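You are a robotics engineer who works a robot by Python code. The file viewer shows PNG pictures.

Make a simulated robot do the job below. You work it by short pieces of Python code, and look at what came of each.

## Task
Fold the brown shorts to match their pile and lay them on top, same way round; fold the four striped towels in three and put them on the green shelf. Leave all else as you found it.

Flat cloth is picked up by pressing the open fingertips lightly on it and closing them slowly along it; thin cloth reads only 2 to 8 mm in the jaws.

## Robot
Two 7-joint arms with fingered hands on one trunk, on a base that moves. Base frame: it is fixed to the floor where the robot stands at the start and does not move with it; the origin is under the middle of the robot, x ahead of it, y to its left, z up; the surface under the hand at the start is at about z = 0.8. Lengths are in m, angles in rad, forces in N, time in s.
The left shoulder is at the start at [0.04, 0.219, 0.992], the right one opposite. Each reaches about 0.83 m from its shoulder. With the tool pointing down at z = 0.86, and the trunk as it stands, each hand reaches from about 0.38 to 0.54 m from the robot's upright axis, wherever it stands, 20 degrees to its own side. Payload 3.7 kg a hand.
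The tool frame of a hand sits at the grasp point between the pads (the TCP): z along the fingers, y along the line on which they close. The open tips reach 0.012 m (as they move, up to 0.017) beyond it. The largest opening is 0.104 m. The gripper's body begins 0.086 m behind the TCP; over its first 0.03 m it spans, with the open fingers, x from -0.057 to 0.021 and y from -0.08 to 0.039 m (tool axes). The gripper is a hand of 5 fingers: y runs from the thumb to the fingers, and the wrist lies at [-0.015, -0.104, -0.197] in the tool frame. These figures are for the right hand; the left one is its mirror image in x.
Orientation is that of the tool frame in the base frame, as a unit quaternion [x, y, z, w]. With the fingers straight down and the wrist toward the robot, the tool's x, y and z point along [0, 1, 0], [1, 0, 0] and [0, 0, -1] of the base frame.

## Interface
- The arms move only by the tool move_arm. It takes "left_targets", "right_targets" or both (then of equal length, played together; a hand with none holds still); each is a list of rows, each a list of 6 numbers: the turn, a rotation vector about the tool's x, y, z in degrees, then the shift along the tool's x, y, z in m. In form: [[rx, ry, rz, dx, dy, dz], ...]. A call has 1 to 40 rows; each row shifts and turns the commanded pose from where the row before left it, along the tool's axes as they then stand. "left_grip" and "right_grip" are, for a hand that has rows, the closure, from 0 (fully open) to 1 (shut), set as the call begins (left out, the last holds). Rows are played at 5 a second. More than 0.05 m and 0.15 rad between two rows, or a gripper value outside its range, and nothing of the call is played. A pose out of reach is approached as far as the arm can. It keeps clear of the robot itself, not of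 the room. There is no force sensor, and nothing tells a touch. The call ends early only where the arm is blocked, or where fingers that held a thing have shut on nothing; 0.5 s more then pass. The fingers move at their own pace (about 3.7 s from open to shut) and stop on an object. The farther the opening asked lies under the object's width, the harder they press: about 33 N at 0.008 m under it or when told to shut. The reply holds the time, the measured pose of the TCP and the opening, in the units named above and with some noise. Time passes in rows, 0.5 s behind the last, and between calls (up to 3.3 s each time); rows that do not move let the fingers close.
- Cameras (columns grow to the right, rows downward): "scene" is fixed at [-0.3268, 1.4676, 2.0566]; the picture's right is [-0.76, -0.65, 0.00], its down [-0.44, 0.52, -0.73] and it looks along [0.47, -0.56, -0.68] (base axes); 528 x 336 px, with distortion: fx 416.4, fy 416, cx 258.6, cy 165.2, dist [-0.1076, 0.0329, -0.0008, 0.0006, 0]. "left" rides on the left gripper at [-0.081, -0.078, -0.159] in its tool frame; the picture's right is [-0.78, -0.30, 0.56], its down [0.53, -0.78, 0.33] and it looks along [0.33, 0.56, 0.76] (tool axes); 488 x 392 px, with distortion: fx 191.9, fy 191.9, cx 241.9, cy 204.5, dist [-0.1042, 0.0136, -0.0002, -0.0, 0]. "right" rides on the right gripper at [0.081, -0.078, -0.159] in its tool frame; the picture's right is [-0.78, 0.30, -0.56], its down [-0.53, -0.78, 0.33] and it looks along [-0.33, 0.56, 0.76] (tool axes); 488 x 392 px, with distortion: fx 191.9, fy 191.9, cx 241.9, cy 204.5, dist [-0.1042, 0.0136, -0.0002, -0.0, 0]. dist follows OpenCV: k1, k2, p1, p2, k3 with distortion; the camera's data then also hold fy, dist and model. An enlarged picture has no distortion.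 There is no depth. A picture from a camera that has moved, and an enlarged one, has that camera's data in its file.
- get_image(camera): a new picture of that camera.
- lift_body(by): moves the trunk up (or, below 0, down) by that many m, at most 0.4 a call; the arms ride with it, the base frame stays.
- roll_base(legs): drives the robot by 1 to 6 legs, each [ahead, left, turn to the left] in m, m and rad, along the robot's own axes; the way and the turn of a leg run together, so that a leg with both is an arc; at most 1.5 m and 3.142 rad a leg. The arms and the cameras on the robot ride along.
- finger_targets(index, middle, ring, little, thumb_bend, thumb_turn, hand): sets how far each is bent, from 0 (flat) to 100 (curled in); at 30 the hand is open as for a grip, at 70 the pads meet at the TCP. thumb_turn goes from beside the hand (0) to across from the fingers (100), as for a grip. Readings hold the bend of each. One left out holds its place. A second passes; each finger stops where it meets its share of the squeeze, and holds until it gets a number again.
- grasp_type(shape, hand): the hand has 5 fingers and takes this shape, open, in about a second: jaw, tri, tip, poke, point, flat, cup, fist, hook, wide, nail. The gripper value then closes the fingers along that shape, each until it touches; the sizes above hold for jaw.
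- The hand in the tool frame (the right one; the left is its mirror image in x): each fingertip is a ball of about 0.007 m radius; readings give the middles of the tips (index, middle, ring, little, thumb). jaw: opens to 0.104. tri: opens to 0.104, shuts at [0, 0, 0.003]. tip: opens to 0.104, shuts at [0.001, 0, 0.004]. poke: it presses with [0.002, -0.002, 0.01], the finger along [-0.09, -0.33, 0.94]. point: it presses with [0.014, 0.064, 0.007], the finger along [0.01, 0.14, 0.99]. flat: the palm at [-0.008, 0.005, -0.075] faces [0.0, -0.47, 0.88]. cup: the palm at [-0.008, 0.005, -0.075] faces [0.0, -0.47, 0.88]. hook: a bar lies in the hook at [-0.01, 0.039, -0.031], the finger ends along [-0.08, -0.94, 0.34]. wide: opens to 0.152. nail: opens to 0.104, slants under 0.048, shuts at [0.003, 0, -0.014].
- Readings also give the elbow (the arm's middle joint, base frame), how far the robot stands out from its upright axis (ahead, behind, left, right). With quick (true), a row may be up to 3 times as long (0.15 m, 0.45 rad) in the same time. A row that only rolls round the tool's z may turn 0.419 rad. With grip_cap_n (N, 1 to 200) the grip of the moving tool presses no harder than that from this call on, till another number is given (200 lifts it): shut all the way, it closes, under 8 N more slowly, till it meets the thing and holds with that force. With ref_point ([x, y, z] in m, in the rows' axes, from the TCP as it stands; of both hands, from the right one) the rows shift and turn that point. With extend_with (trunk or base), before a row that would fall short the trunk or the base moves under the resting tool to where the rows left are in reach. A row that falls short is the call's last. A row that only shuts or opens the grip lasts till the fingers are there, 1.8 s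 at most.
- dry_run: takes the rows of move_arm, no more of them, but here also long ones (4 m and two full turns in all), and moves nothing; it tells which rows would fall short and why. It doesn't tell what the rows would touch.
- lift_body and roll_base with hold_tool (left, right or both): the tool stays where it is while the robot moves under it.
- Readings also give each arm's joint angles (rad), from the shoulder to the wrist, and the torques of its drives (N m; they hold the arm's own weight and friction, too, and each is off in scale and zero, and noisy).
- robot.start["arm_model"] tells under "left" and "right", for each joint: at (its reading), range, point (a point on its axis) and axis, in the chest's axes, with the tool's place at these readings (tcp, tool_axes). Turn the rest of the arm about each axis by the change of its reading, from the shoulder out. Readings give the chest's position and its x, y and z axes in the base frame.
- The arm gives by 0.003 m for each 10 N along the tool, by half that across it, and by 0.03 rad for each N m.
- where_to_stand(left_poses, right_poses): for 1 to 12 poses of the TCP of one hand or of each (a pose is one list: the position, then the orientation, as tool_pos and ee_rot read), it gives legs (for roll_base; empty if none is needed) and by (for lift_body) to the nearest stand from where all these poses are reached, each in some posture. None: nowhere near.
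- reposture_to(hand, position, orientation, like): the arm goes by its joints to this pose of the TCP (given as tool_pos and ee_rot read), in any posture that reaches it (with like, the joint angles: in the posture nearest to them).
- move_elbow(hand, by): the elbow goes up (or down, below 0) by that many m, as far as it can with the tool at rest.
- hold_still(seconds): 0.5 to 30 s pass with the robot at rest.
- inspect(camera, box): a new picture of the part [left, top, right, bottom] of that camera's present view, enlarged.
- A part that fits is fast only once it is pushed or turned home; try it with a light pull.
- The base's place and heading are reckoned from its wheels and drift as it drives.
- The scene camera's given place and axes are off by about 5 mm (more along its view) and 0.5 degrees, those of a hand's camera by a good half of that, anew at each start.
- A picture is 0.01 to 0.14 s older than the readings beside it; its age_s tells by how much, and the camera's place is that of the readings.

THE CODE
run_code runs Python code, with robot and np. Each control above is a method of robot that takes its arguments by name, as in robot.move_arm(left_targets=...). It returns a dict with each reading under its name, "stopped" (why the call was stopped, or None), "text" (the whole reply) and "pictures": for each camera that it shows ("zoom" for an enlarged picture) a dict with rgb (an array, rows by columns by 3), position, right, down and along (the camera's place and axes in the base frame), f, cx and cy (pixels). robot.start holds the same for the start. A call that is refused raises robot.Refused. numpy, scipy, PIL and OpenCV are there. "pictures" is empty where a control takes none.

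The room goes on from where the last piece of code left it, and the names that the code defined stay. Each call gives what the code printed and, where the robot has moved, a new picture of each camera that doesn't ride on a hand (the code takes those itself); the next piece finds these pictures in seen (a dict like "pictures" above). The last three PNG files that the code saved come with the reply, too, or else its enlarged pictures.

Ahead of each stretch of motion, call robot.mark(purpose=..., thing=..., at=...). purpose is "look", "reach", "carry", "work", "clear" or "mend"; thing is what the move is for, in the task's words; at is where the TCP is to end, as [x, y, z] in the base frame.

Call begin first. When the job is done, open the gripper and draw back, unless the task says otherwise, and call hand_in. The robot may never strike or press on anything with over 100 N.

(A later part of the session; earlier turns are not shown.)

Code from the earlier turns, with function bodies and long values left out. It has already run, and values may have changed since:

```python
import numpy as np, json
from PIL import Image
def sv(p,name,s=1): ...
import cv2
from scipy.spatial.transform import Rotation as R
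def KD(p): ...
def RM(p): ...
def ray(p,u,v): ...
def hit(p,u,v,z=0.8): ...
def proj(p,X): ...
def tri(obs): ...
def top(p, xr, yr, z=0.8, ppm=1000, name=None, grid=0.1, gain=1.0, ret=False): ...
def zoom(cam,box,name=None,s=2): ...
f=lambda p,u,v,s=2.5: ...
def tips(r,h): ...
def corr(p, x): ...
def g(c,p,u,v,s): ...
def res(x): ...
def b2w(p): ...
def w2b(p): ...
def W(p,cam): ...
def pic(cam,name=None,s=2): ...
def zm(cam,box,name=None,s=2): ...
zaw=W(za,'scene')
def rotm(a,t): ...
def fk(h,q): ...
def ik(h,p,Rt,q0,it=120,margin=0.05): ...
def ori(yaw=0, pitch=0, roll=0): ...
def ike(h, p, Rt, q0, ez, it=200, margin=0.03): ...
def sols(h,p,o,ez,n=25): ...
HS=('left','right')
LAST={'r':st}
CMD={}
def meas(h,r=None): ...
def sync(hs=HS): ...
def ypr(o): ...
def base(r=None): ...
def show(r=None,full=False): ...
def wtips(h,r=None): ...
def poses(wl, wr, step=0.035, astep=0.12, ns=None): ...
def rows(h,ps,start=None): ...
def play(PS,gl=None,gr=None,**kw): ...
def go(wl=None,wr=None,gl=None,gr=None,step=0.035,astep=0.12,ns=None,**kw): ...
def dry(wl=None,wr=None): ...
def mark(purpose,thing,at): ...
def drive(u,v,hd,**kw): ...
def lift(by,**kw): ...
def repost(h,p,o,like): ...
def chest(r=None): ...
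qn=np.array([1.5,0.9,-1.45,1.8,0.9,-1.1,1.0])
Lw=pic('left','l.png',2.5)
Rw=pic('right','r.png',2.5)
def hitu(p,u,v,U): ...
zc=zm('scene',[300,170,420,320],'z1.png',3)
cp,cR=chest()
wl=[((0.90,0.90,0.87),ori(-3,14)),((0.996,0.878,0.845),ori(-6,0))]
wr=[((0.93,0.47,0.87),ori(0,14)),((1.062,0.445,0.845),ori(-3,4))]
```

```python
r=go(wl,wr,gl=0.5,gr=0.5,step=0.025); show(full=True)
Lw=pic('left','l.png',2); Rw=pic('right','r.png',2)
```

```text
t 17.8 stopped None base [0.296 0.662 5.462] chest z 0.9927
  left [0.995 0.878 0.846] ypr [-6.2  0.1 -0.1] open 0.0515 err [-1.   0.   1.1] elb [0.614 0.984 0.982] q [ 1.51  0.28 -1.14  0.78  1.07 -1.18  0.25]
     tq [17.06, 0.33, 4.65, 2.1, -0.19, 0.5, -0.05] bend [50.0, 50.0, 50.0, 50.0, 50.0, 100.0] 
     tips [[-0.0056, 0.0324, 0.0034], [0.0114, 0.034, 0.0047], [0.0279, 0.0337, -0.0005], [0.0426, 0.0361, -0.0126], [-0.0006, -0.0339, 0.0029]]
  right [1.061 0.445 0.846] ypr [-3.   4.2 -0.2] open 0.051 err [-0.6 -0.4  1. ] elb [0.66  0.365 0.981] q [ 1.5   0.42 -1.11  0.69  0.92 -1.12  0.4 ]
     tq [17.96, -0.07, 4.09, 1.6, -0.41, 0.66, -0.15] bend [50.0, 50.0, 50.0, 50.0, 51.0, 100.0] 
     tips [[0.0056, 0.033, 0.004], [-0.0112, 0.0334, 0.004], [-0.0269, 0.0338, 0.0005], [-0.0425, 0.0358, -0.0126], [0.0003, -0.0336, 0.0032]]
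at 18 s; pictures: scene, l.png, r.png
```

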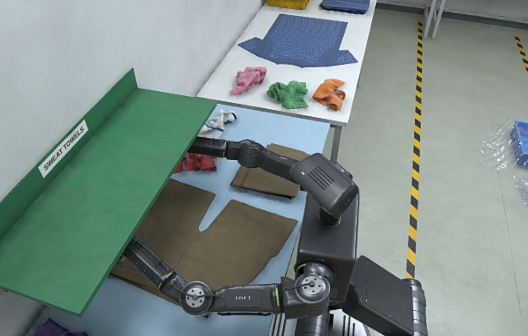

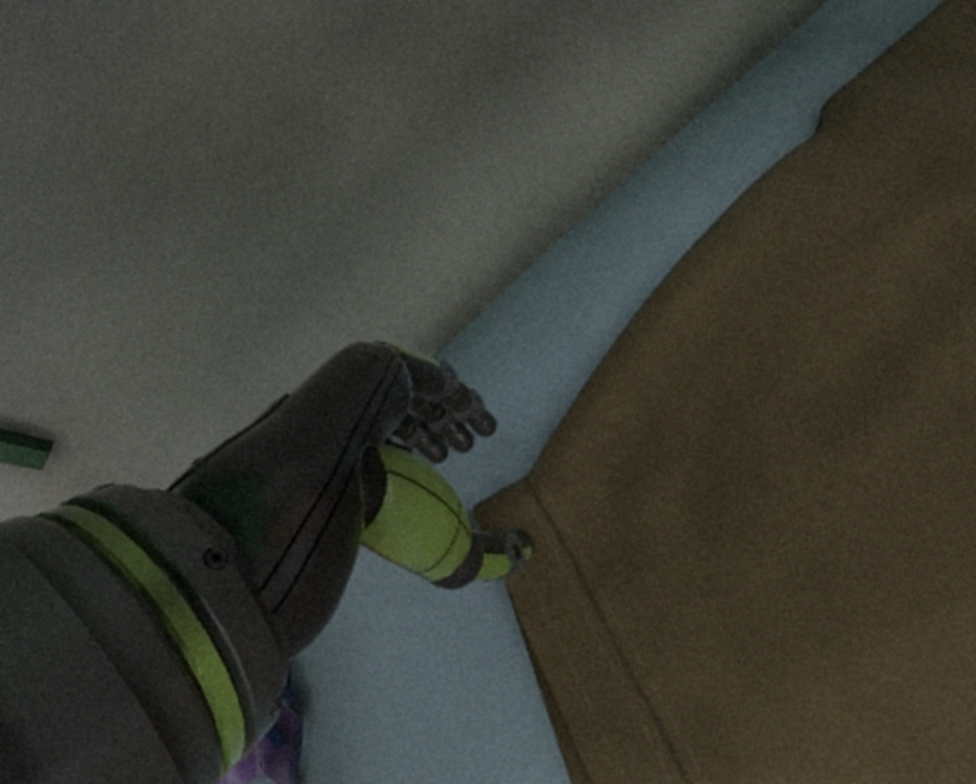

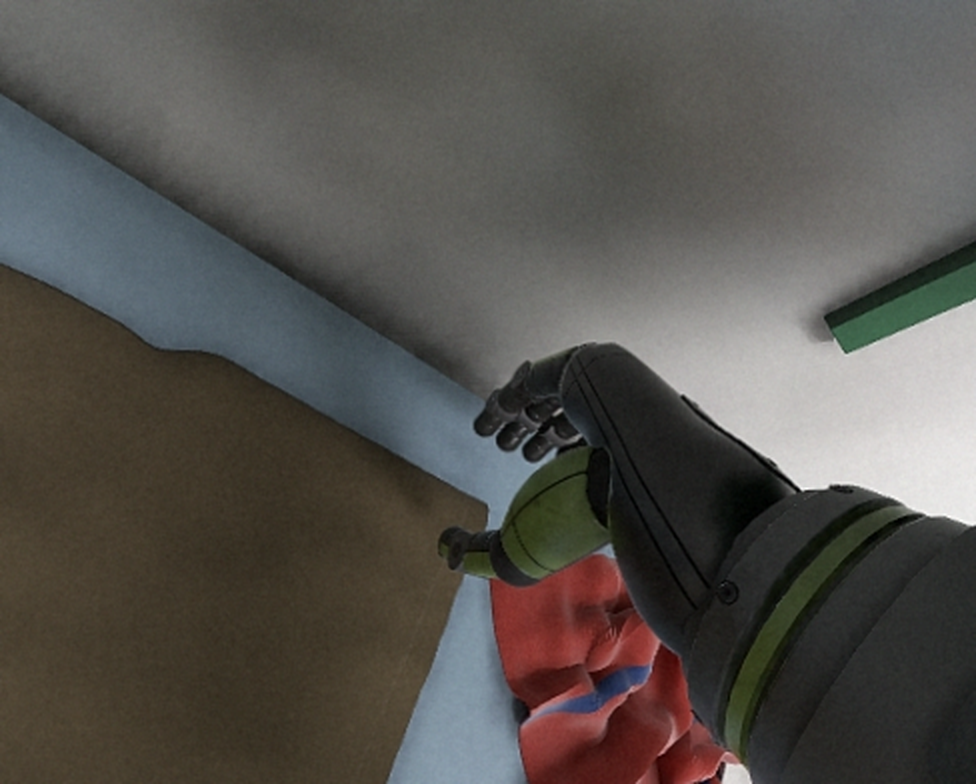

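```python
def topc(p,c,half=0.1,z=0.803,ppm=3000,gain=1.5,pts=(),grid=0.02,name=None):
    xr=(c[0]-half,c[0]+half); yr=(c[1]-half,c[1]+half)
    im=top(p,xr,yr,z=z,ppm=ppm,gain=gain,grid=grid)
    for q in pts: cv2.circle(im,(int((yr[1]-q[1])*ppm),int((xr[1]-q[0])*ppm)),int(0.007*ppm),(255,0,0),1)
    if name: Image.fromarray(im).save(name)
    return im
def zat(cam,X,half=0.12,name=None,s=2,p=None):
    # enlarged picture about a table-frame point
    p=p or pic(cam); X=np.array(X,float)
    uv=proj(p,[X+np.array([a,b,0]) for a in (-half,half) for b in (-half,half)]); h_,w_=p['rgb'].shape[:2]
    uv=uv[uv[:,0]>-5000]
    box=[max(0,uv[:,0].min()),max(0,uv[:,1].min()),min(w_,uv[:,0].max()),min(h_,uv[:,1].max())]
    return zm(cam,box,name,s)
def both(cl,cr,half=0.09,z=0.803,gl=2.0,gr=1.6,name='t.png'):
    a=topc(zat('left',[cl[0],cl[1],z],half),cl,half,z,gain=gl,pts=wtips('left')[[0,1,2,4]])
    b=topc(zat('right',[cr[0],cr[1],z],half),cr,half,z,gain=gr,pts=wtips('right')[[0,1,2,4]])
    n=min(a.shape[0],b.shape[0]); Image.fromarray(np.hstack([a[:n],b[:n]])).save(name)
both((1.0,0.88),(1.06,0.445))
def force(h,r0,r1=None):
    r1=r1 or LAST['r']; t,Rm,pts,axs=fk(h,r1[h+'_joint angles']); J=np.cross(axs,t-pts)
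    dt=np.array(r1[h+'_joint torques'])-np.array(r0[h+'_joint torques'])
    w=np.array([1,1,1,1,3,3,3.])
    F=np.linalg.lstsq(J*w[:,None],-dt*w,rcond=None)[0]; return chest(r1)[1]@F
```

```text
at 18 s; pictures: t.png
```

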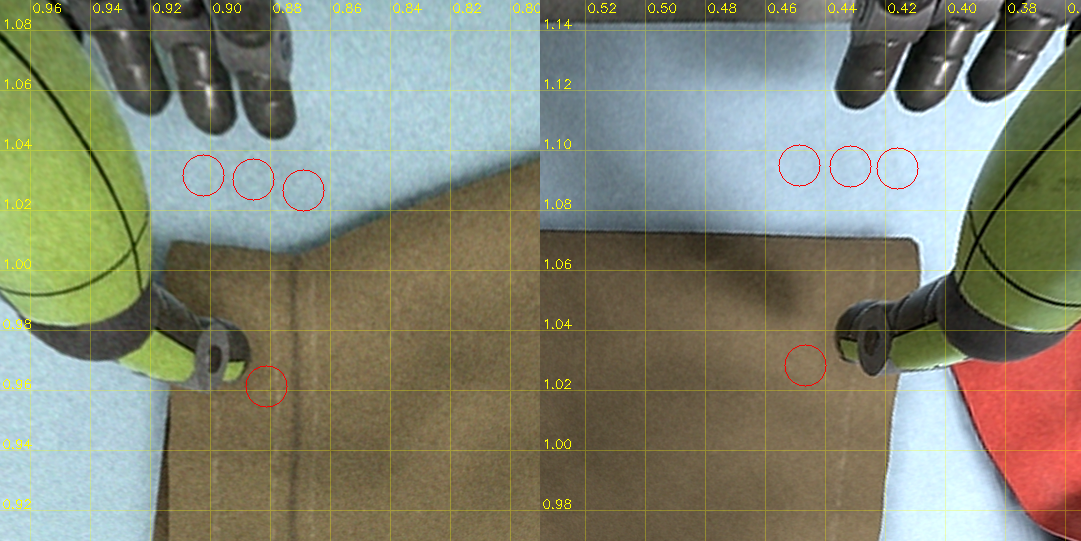

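```python
mark('reach','brown shorts',[0.990,0.882,0.81])
pl=np.array([0.990,0.882,0.822]); pr=np.array([1.056,0.443,0.822])
r0=go([(pl,ori(-4,0))],[(pr,ori(-2,2))],gl=0.6,gr=0.6,step=0.008); show(full=True)
for z in (0.815,0.812,0.809):
    pl[2]=pr[2]=z; r=go([(pl,None)],[(pr,None)],step=0.004)
    print(z,[ (h,np.round((meas(h)[0]-CMD[h][0])*1000,1),np.round(force(h,r0),1),r[h+'_bend'],np.round(wtips(h)[[0,1,4],2],4)) for h in HS])
    if max(force(h,r0)[2] for h in HS)>8: break
```

```text
t 19.7 stopped None base [0.296 0.662 5.462] chest z 0.9927
  left [0.989 0.882 0.823] ypr [-4.  -0.2  0. ] open 0.0409 err [-1.4 -0.1  1. ] elb [0.609 0.995 0.967] q [ 1.46  0.32 -1.15  0.86  1.03 -1.17  0.34]
     tq [17.16, -0.8, 5.16, 2.02, -0.22, 0.47, -0.03] bend [53.0, 55.0, 54.0, 54.0, 53.0, 100.0] 
     tips [[-0.0063, 0.0279, 0.0043], [0.0113, 0.0272, 0.0038], [0.0268, 0.0285, -0.0005], [0.0424, 0.0305, -0.0119], [-0.0005, -0.0279, 0.0027]]
  right [1.055 0.443 0.823] ypr [-1.9  2.4 -0. ] open 0.042 err [-1.   0.4  0.9] elb [0.659 0.361 0.97 ] q [ 1.46  0.43 -1.1   0.71  0.93 -1.11  0.38]
     tq [17.76, -0.02, 4.03, 1.6, -0.45, 0.59, -0.15] bend [54.0, 54.0, 54.0, 54.0, 53.0, 100.0] 
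     tips [[0.006, 0.0282, 0.0041], [-0.0108, 0.0279, 0.0039], [-0.0267, 0.0286, 0.0011], [-0.0423, 0.0317, -0.0123], [0.0001, -0.0278, 0.0036]]
0.815 [('left', array([-1.1,  0.2,  1.3]), array([-0.4,  0.2,  0.7]), [53.0, 55.0, 54.0, 54.0, 53.0, 100.0], array([0.812, 0.812, 0.814])), ('right', array([-0.6, -0.2,  1.6]), array([ 0.6, -1. ,  0.9]), [54.0, 54.0, 54.0, 54.0, 53.0, 100.0], array([0.814, 0.814, 0.812]))]
0.812 [('left', array([-1.4, -0. ,  4. ]), array([ 0.6, -0.7,  3.2]), [53.0, 55.0, 54.0, 54.0, 55.0, 100.0], array([0.812, 0.812, 0.813])), ('right', array([-1.1, -0.2,  4.5]), array([-0.3, -1.2,  4.8]), [54.0, 54.0, 54.0, 54.0, 54.0, 100.0], array([0.814, 0.814, 0.812]))]
0.809 [('left', array([-1.6, -0. ,  6.6]), array([-0.9, -0.2,  6.7]), [53.0, 55.0, 54.0, 54.0, 54.0, 100.0], array([0.811, 0.812, 0.813])), ('right', array([-1.3, -0.3,  6.7]), array([-1.6, -1.9,  8.5]), [54.0, 54.0, 54.0, 54.0, 53.0, 100.0], array([0.813, 0.813, 0.812]))]
at 22 s; pictures: scene
```

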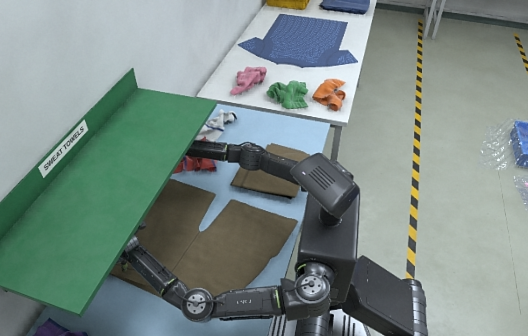

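```python
mark('work','brown shorts',[0.990,0.882,0.811])
pl[2]=pr[2]=0.811
r=go([(pl,None)],[(pr,None)],gl=1.0,gr=1.0,ns=[9]); show(full=True)
print([np.round(force(h,r0),1) for h in HS])
def hz(name='t.png',gl=2.0,gr=1.6,box=(190,170,330,310)):
    a=zm('left',box)['rgb']; b=zm('right',(488-box[2],box[1],488-box[0],box[3]))['rgb']
    im=np.hstack([np.clip(a*gl,0,255),np.clip(b*gr,0,255)]).astype(np.uint8)
    Image.fromarray(im).resize((int(im.shape[1]*1.5),int(im.shape[0]*1.5)),Image.LANCZOS).save(name)
hz()
```

```text
t 25.6 stopped None base [0.296 0.662 5.462] chest z 0.9928
  left [0.988 0.881 0.816] ypr [-4.1 -0.  -0.2] open 0.0 err [-2.2 -0.9  5.3] elb [0.61  0.994 0.963] q [ 1.44  0.32 -1.15  0.85  1.02 -1.16  0.33]
     tq [13.47, 1.65, 3.31, 0.86, -0.52, 0.09, -0.17] bend [71.0, 72.0, 72.0, 72.0, 63.0, 100.0] 
     tips [[-0.0063, 0.0015, 0.004], [0.0124, -0.0022, 0.0025], [0.0274, 0.0001, 0.0014], [0.0428, 0.0008, -0.0118], [-0.0011, -0.0129, 0.0012]]
  right [1.055 0.444 0.816] ypr [-1.9  2.5  0. ] open 0.0 err [-1.4  1.3  4.8] elb [0.659 0.364 0.966] q [ 1.45  0.42 -1.1   0.69  0.93 -1.1   0.37]
     tq [14.05, 0.54, 2.68, 0.18, -0.46, 0.1, -0.25] bend [72.0, 71.0, 72.0, 72.0, 66.0, 100.0] 
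     tips [[0.0061, -0.0028, 0.0024], [-0.0116, 0.0005, 0.0041], [-0.0283, -0.0004, 0.0], [-0.0431, 0.0015, -0.0125], [0.0002, -0.009, 0.0008]]
[array([-1.6, -2.3,  5.8]), array([-0.9,  0.7,  5.7])]
at 26 s; pictures: scene, t.png
```

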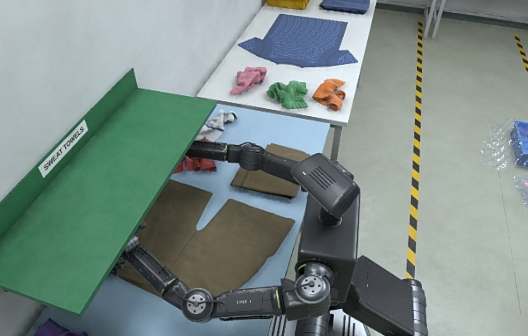

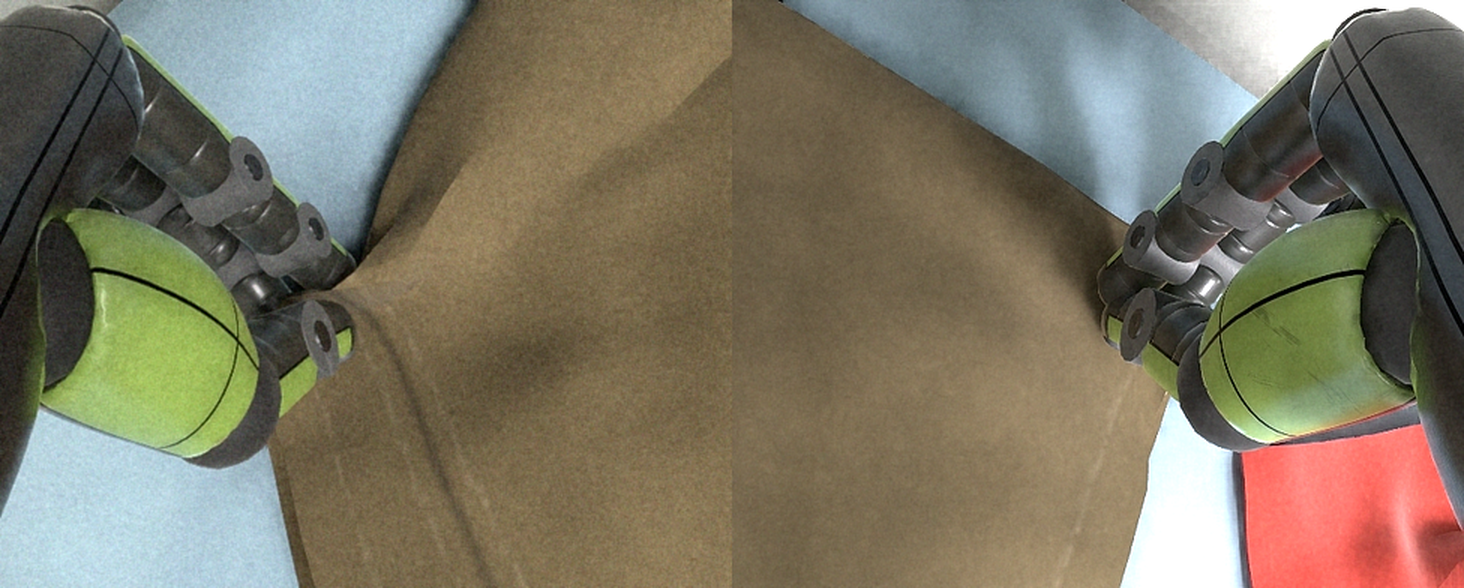

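```python
hz(box=(215,210,285,280),gr=2.2,gl=2.2)
both((1.0,0.88),(1.06,0.445),name='t2.png')
```

```text
at 26 s; pictures: t.png, t2.png
```

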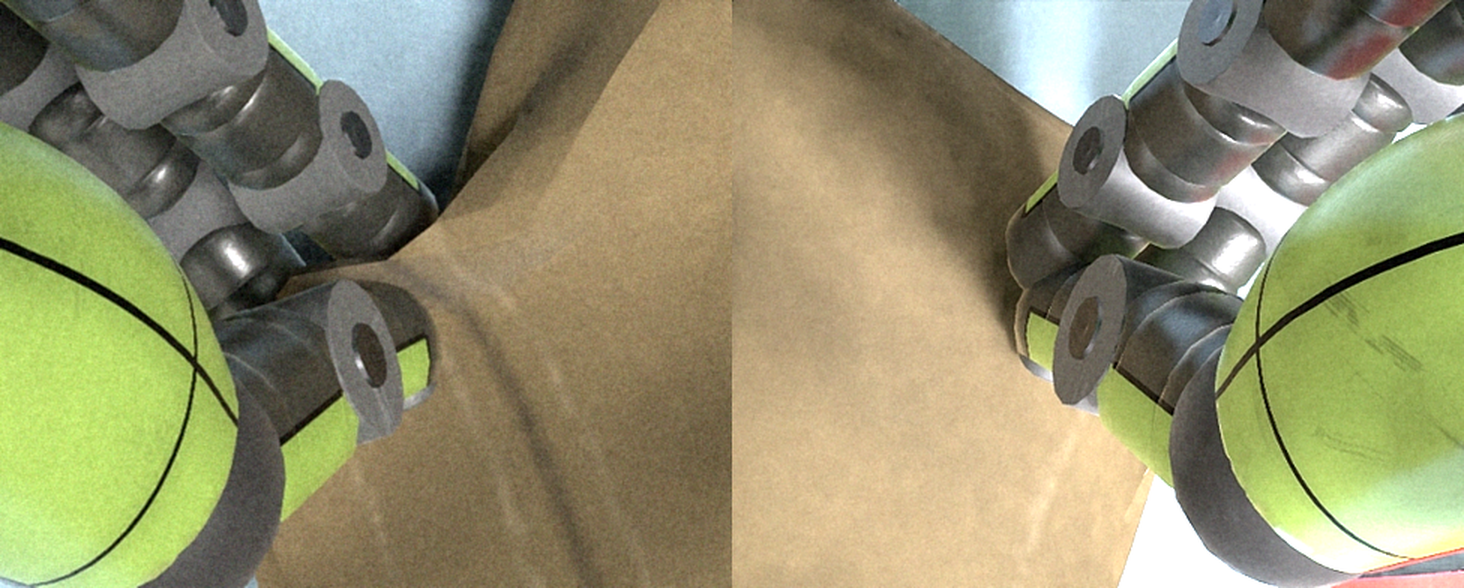

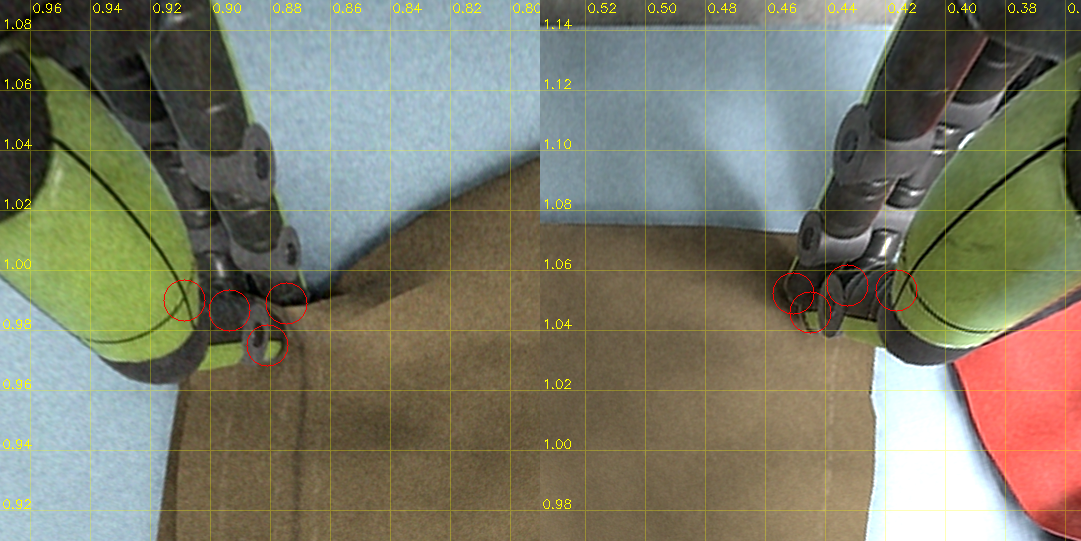

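```python
mark('mend','brown shorts',[1.056,0.443,0.811])
r0=go(None,[((1.056,0.443,0.826),ori(-2,-1.5))],gr=0.6,ns=[6]); 
r=go(None,[((1.056,0.443,0.820),None)],ns=[1]); r0=r
r=go(None,[((1.056,0.443,0.809),None)],ns=[3]); show(full=True); print(force('right',r0),wtips('right'))
ims=[zm('right',(178,195,288,305))['rgb']]
r=go(None,[(None,None)],gr=0.78,ns=[3]); print(force('right',r0),wtips('right'),r['right_bend'])
ims.append(zm('right',(178,195,288,305))['rgb'])
def strip(ims,name='t.png',gain=1.0,s=1.5):
    n=min(i.shape[0] for i in ims); im=np.clip(np.hstack([i[:n] for i in ims])*float(gain),0,255).astype(np.uint8)
    Image.fromarray(im).resize((int(im.shape[1]*s),int(im.shape[0]*s)),Image.LANCZOS).save(name)
strip(ims,gain=2)
```

```text
t 29.6 stopped None base [0.296 0.662 5.462] chest z 0.993
  left [0.988 0.881 0.816] ypr [-4.1  0.1 -0.1] open 0.0 err [-2.1 -0.7  5.3] elb [0.609 0.994 0.963] q [ 1.44  0.32 -1.15  0.86  1.02 -1.16  0.34]
     tq [13.75, 0.33, 3.32, 0.63, -0.35, -0.14, -0.24] bend [71.0, 72.0, 72.0, 72.0, 63.0, 100.0] 
     tips [[-0.0063, 0.0015, 0.004], [0.0124, -0.0022, 0.0025], [0.0274, 0.0001, 0.0014], [0.0428, 0.0008, -0.0118], [-0.0009, -0.0115, 0.0004]]
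  right [1.056 0.443 0.814] ypr [-2.  -0.9  0.1] open 0.0361 err [0.1 0.2 5.3] elb [0.665 0.389 0.979] q [ 1.49  0.34 -1.08  0.51  0.96 -1.11  0.27]
     tq [13.83, -1.08, 2.1, 0.19, -0.25, 0.02, -0.29] bend [59.0, 57.0, 58.0, 58.0, 58.0, 100.0] 
     tips [[0.0054, 0.0237, 0.0032], [-0.011, 0.0248, 0.0033], [-0.0269, 0.0227, 0.0012], [-0.0415, 0.025, -0.0118], [0.0015, -0.0195, 0.0015]]
[-1.117 -0.258  8.025] [[1.08  0.448 0.811]
 [1.08  0.431 0.811]
 [1.078 0.416 0.813]
 [1.08  0.401 0.826]
 [1.037 0.445 0.813]]
[ 1.385 -0.354  7.196] [[1.067 0.449 0.811]
 [1.068 0.433 0.811]
 [1.064 0.416 0.814]
 [1.066 0.401 0.827]
 [1.049 0.444 0.813]] [68.0, 67.0, 69.0, 69.0, 65.0, 100.0]
at 31 s; pictures: scene, t.png
```

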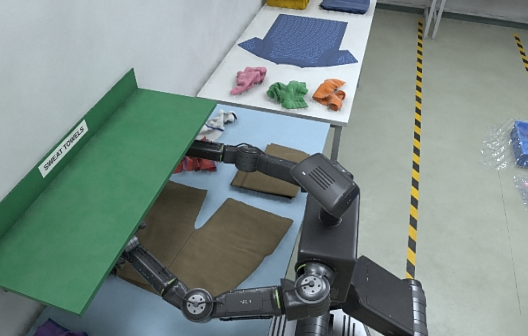

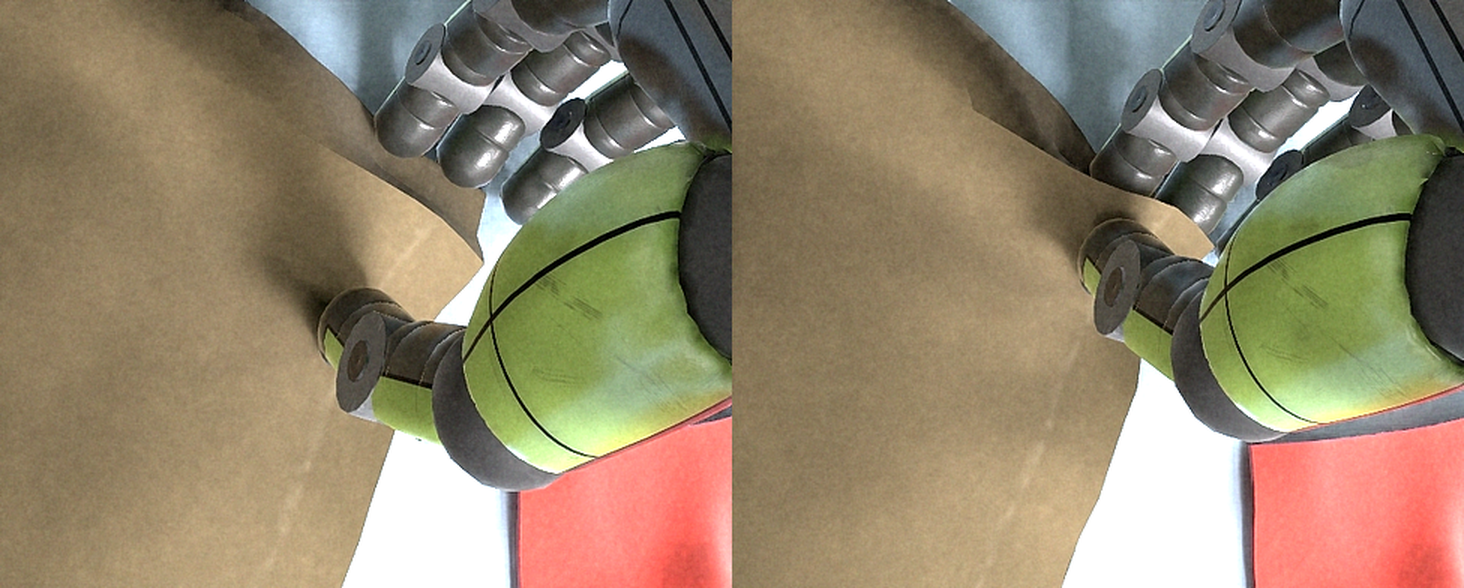

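```python
mark('work','brown shorts',[0.97,0.882,0.85])
r=go(None,[(None,None)],gr=1.0,ns=[4]); print(r['right_bend'],r['right_opening'])
ims=[zm('right',(178,195,288,305))['rgb']]
r=go([((0.985,0.882,0.825),ori(-4,2)),((0.965,0.884,0.855),ori(-5,14))],[((1.05,0.443,0.825),ori(-2,2)),((1.028,0.447,0.857),ori(-3,14))],step=0.012); show(full=True)
Lw=pic('left'); Rw=pic('right'); strip([Lw['rgb'],Rw['rgb']],'t2.png',gain=1.8)
hz()
```

```text
[67.0, 71.0, 71.0, 71.0, 69.0, 100.0] 0.005
t 34.9 stopped None base [0.296 0.662 5.462] chest z 0.9927
  left [0.963 0.884 0.857] ypr [-4.8 13.9  0.1] open 0.0 err [-1.5  0.1  1.8] elb [0.573 1.062 0.95 ] q [ 1.39  0.56 -1.15  1.34  0.86 -1.08  0.6 ]
     tq [16.45, 1.46, 7.21, 1.83, -0.55, 0.44, -0.16] bend [70.0, 72.0, 72.0, 72.0, 64.0, 100.0] 
     tips [[-0.0066, 0.002, 0.0041], [0.0124, -0.0022, 0.0025], [0.0274, 0.0001, 0.0014], [0.0428, 0.0008, -0.0118], [-0.0013, -0.0107, 0.001]]
  right [1.027 0.446 0.857] ypr [-2.8 14.  -0.1] open 0.0003 err [-1.  -0.6 -0.3] elb [0.629 0.294 0.956] q [ 1.4   0.65 -1.14  1.23  0.77 -1.12  0.71]
     tq [16.57, 0.06, 6.08, 0.55, -0.73, 0.6, -0.21] bend [64.0, 71.0, 71.0, 71.0, 72.0, 100.0] 
     tips [[0.0064, 0.0125, 0.0046], [-0.0116, 0.004, 0.0025], [-0.0273, 0.0013, 0.0004], [-0.0425, 0.0039, -0.0118], [0.0027, -0.0006, -0.0003]]
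at 35 s; pictures: scene, t2.png, t.png
```

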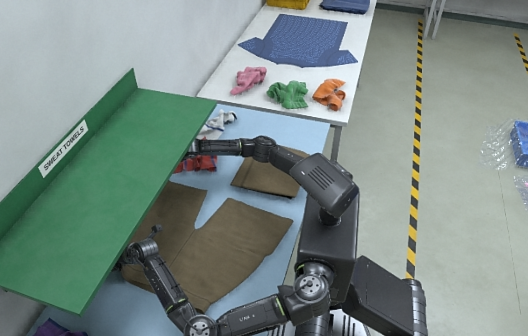

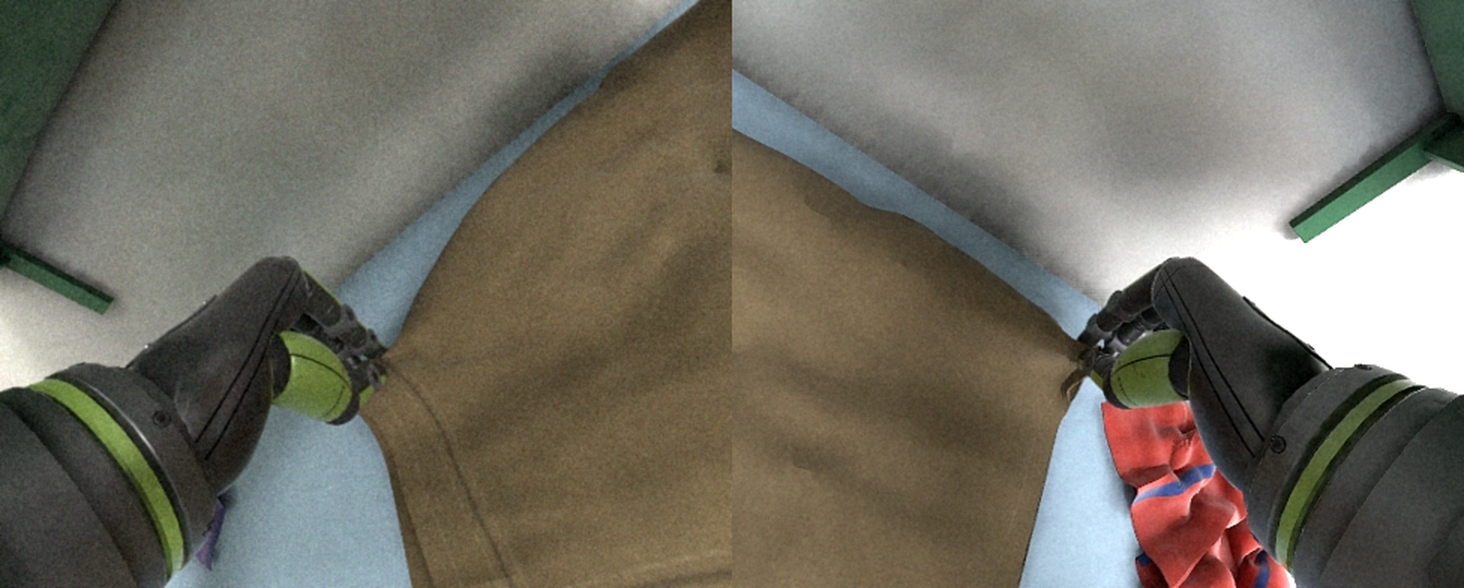

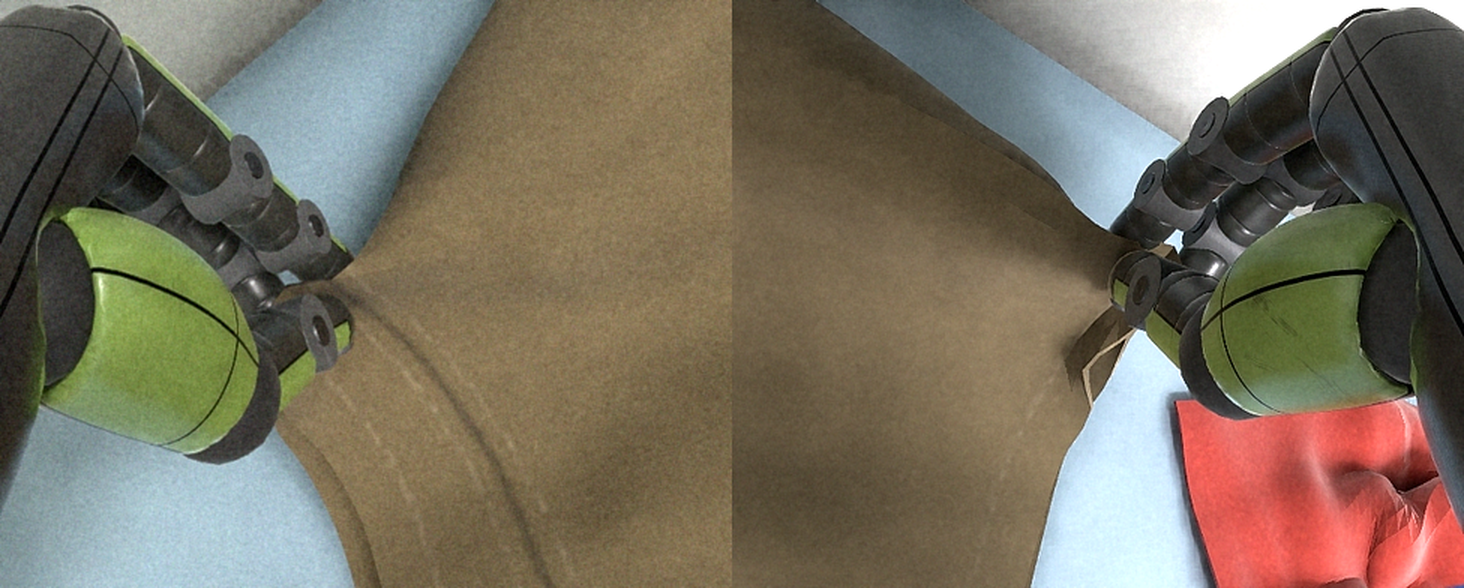

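```python
C0=np.array([0.7768,0.6367]); dd=np.array([0.113,0.9936]); nn=np.array([0.9936,-0.113])
def sp(al,no,h): return np.r_[C0+al*dd+no*nn,0.815+h]
mark('work','brown shorts',sp(0.2676,-0.182,0.015))
wl=[(sp(0.2676,0.152,0.065),ori(-6,25)),(sp(0.2676,0.145,0.085),ori(-6,36))]
wr=[(sp(-0.158,0.22,0.115),ori(-5,30)),(sp(-0.158,0.135,0.165),ori(-6,45))]
dry(wl,wr)
r=go(wl,wr,step=0.02); show()
Lw=pic('left'); Rw=pic('right'); strip([Lw['rgb'],Rw['rgb']],'t2.png',gain=1.4)
```

```text
every row is in reach
t 37.3 stopped None base [0.296 0.662 5.462] chest z 0.9937
  left [0.949 0.886 0.902] ypr [-5.8 36.  -0.2] open 0.0 err [-2.4 -0.1  2.2] elb [0.532 1.101 0.92 ] q [ 1.23  0.72 -1.06  1.67  0.48 -0.88  0.86]
  right [0.891 0.464 0.98 ] ypr [-6.  44.8  0.3] open 0.0003 err [-1.6 -0.4 -0. ] elb [0.566 0.216 0.953] q [ 1.31  0.97 -1.06  2.14  0.24 -1.4   1.21]
at 37 s; pictures: scene, t2.png
```

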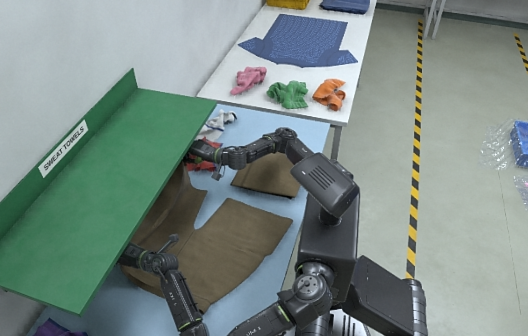

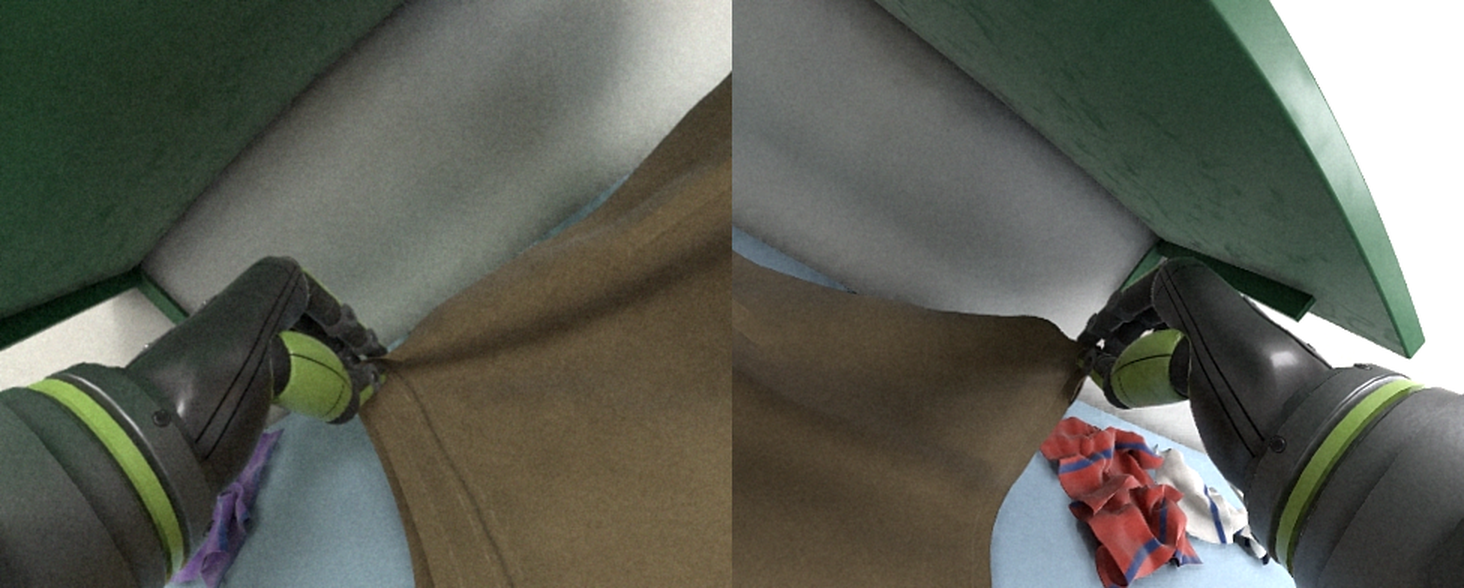

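```python
b=base(); r=drive(b[0]-0.285,b[1]+0.032,b[2]); show()
Sw=pic('scene'); z=zm('scene',[100,150,330,330],'z1.png',2.5)
Lw=pic('left'); Rw=pic('right'); strip([Lw['rgb'],Rw['rgb']],'t2.png',gain=1.2)
```

```text
t 41.0 stopped None base [0.004 0.693 5.291] chest z 0.9954
  left [0.659 0.917 0.9  ] ypr [-5.9 35.8 -0.1] open 0.0 err [0. 0. 0.] elb [0.241 1.132 0.92 ] q [ 1.22  0.72 -1.06  1.67  0.47 -0.87  0.86]
  right [0.601 0.495 0.978] ypr [-6.1 44.9 -0.2] open 0.0003 err [0. 0. 0.] elb [0.274 0.247 0.956] q [ 1.32  0.96 -1.08  2.14  0.23 -1.4   1.23]
at 41 s; pictures: scene, z1.png, t2.png
```

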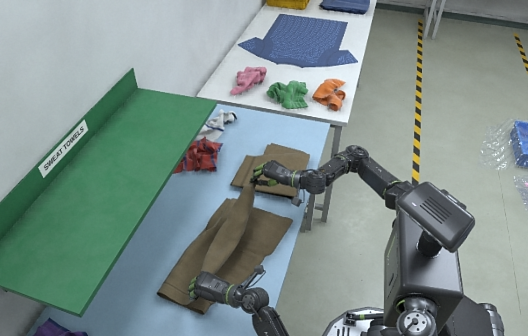

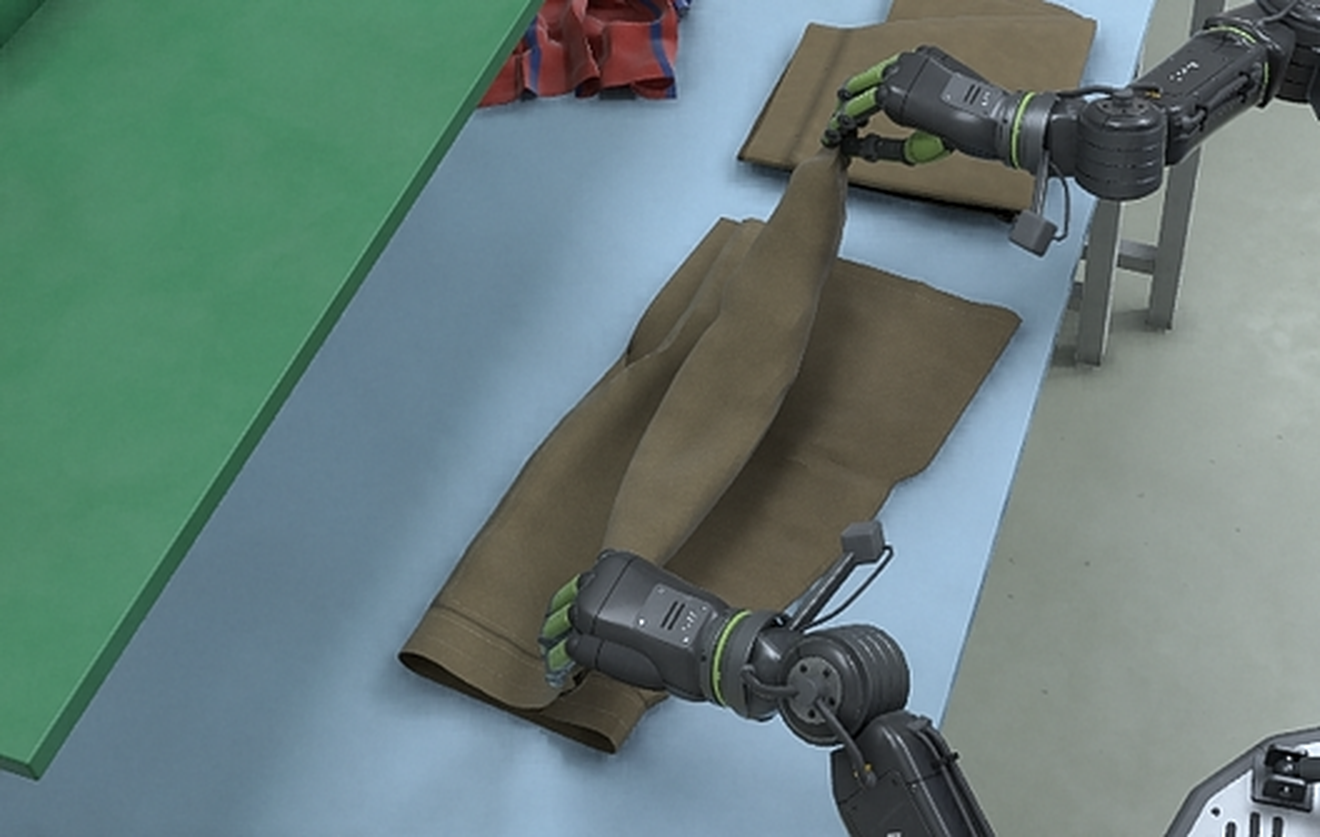

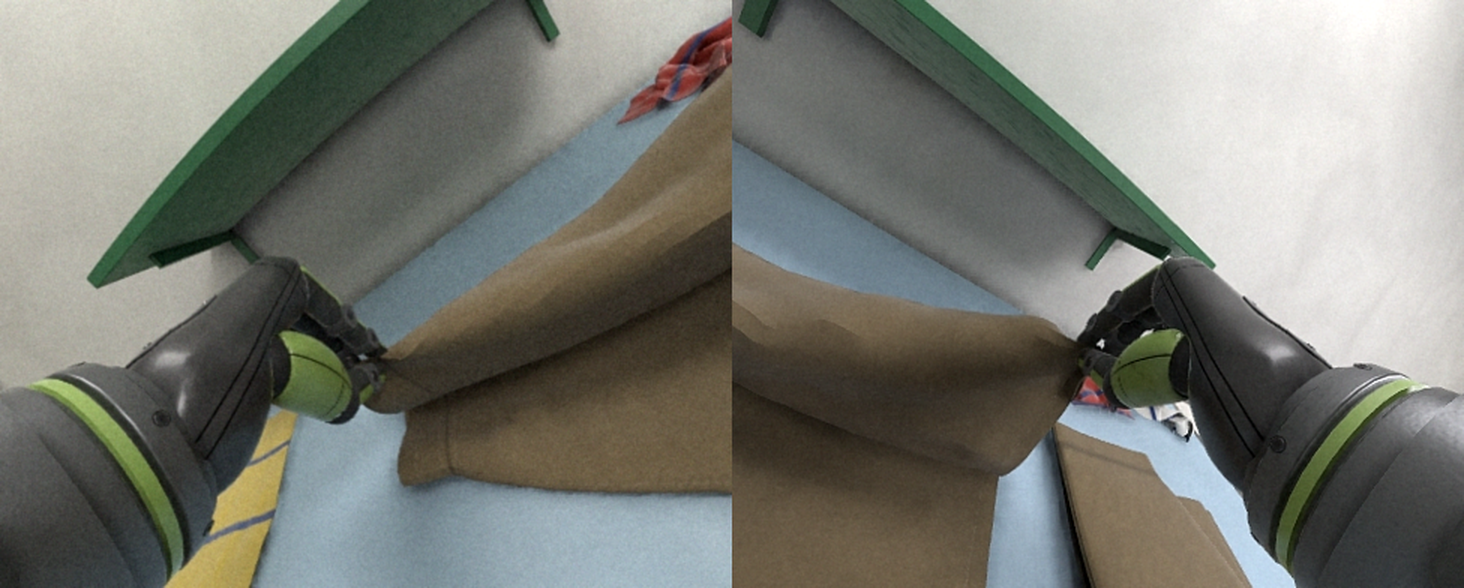

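```python
wl=[(sp(0.270,-0.148,0.10),ori(-6,38)),(sp(0.270,-0.168,0.065),ori(-7,38)),(sp(0.270,-0.180,0.03),ori(-7,38))]
wr=[(sp(-0.160,-0.195,0.215),ori(-4,40)),(sp(-0.160,-0.262,0.135),ori(-2,28)),(sp(-0.160,-0.297,0.04),ori(0,15))]
dry(wl,wr)
def ikw(h,p,o,ez=None,dz=0,b=None,q=None,pr=True):
    cp,cR=chest()
    if b is not None: cp=np.array([b[0],b[1],cp[2]]); cR=R.from_euler('z',b[2],degrees=True).as_matrix()
    cp=cp+[0,0,dz]; pl=cR.T@(np.array(p)-cp); Rl=cR.T@o.as_matrix()
    q=np.array(LAST['r'][h+'_joint angles']) if q is None else q
    q,e=ik(h,pl,Rl,q,it=200) if ez is None else ike(h,pl,Rl,q,ez)
    pts=fk(h,q)[2]
    if pr: print(h,np.round(p,3),'q',np.round(q,2),'e',round(e,4),'elb',cR@pts[3]+cp,'wr',cR@pts[5]+cp)
    return q,e
for dz in (0,0.1,0.15):
    for pit in (15,30,40): ikw('right',sp(-0.16,-0.30,0.02),ori(-5,pit),dz=dz)
```

```text
every row is in reach
right [0.461 0.512 0.835] q [ 1.16  1.04 -1.1   2.45  0.61 -1.68  1.37] e 0.0002 elb [0.253 0.23  0.932] wr [0.308 0.51  0.999]
right [0.461 0.512 0.835] q [ 0.88  0.96 -0.99  2.46  0.17 -1.68  1.29] e 0.0255 elb [0.245 0.244 0.878] wr [0.298 0.521 0.956]
right [0.461 0.512 0.835] q [ 0.73  0.94 -1.06  2.46 -0.23 -1.61  1.34] e 0.0333 elb [0.227 0.246 0.851] wr [0.283 0.528 0.907]
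right [0.461 0.512 0.835] q [ 0.93  1.05 -1.27  2.38  0.26 -1.51  1.47] e 0.0 elb [0.231 0.227 0.994] wr [0.308 0.51  0.999]
right [0.461 0.512 0.835] q [ 0.8   1.05 -1.38  2.42 -0.21 -1.52  1.59] e 0.0 elb [0.216 0.226 0.975] wr [0.271 0.513 0.954]
right [0.461 0.512 0.835] q [ 0.72  1.03 -1.44  2.39 -0.52 -1.53  1.66] e 0.0 elb [0.207 0.228 0.96 ] wr [0.253 0.515 0.919]
right [0.461 0.512 0.835] q [ 0.83  1.02 -1.34  2.3   0.11 -1.42  1.53] e 0.0 elb [0.224 0.23  1.025] wr [0.308 0.51  0.999]
right [0.461 0.512 0.835] q [ 0.71  1.01 -1.43  2.31 -0.35 -1.45  1.66] e 0.0 elb [0.209 0.231 1.006] wr [0.271 0.513 0.954]
right [0.461 0.512 0.835] q [ 0.63  0.99 -1.48  2.26 -0.64 -1.48  1.75] e 0.0001 elb [0.2   0.235 0.991] wr [0.253 0.515 0.919]
at 42 s; pictures: scene
```

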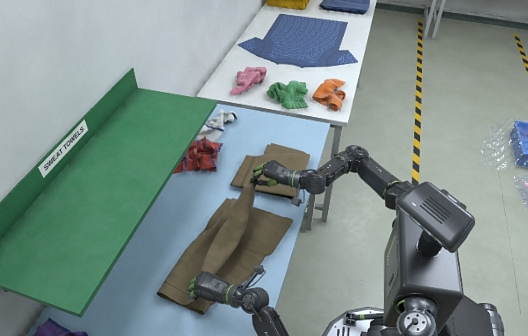

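```python
r=go(wl,wr,step=0.02); show()
z=zm('scene',[140,180,320,325],'z1.png',2.5)
top(z,(0.38,0.9),(0.38,1.02),z=0.81,ppm=1600,name='t.png',grid=0.05)
Lw=pic('left'); Rw=pic('right'); strip([Lw['rgb'],Rw['rgb']],'t2.png',gain=1.2)
```

```text
t 45.9 stopped None base [0.003 0.693 5.291] chest z 0.9942
  left [0.627 0.925 0.845] ypr [-7.  38.1 -0. ] open 0.0 err [-1.   0.2  0.2] elb [0.205 1.15  0.882] q [ 1.02  0.8  -1.01  1.79  0.28 -0.78  0.96]
  right [0.463 0.512 0.856] ypr [-0.3 14.9  0.1] open 0.0003 err [-0.8  0.6  1.2] elb [0.24  0.221 0.95 ] q [ 1.23  1.09 -1.07  2.43  0.72 -1.58  1.28]
at 46 s; pictures: scene, z1.png, t.png, t2.png
```

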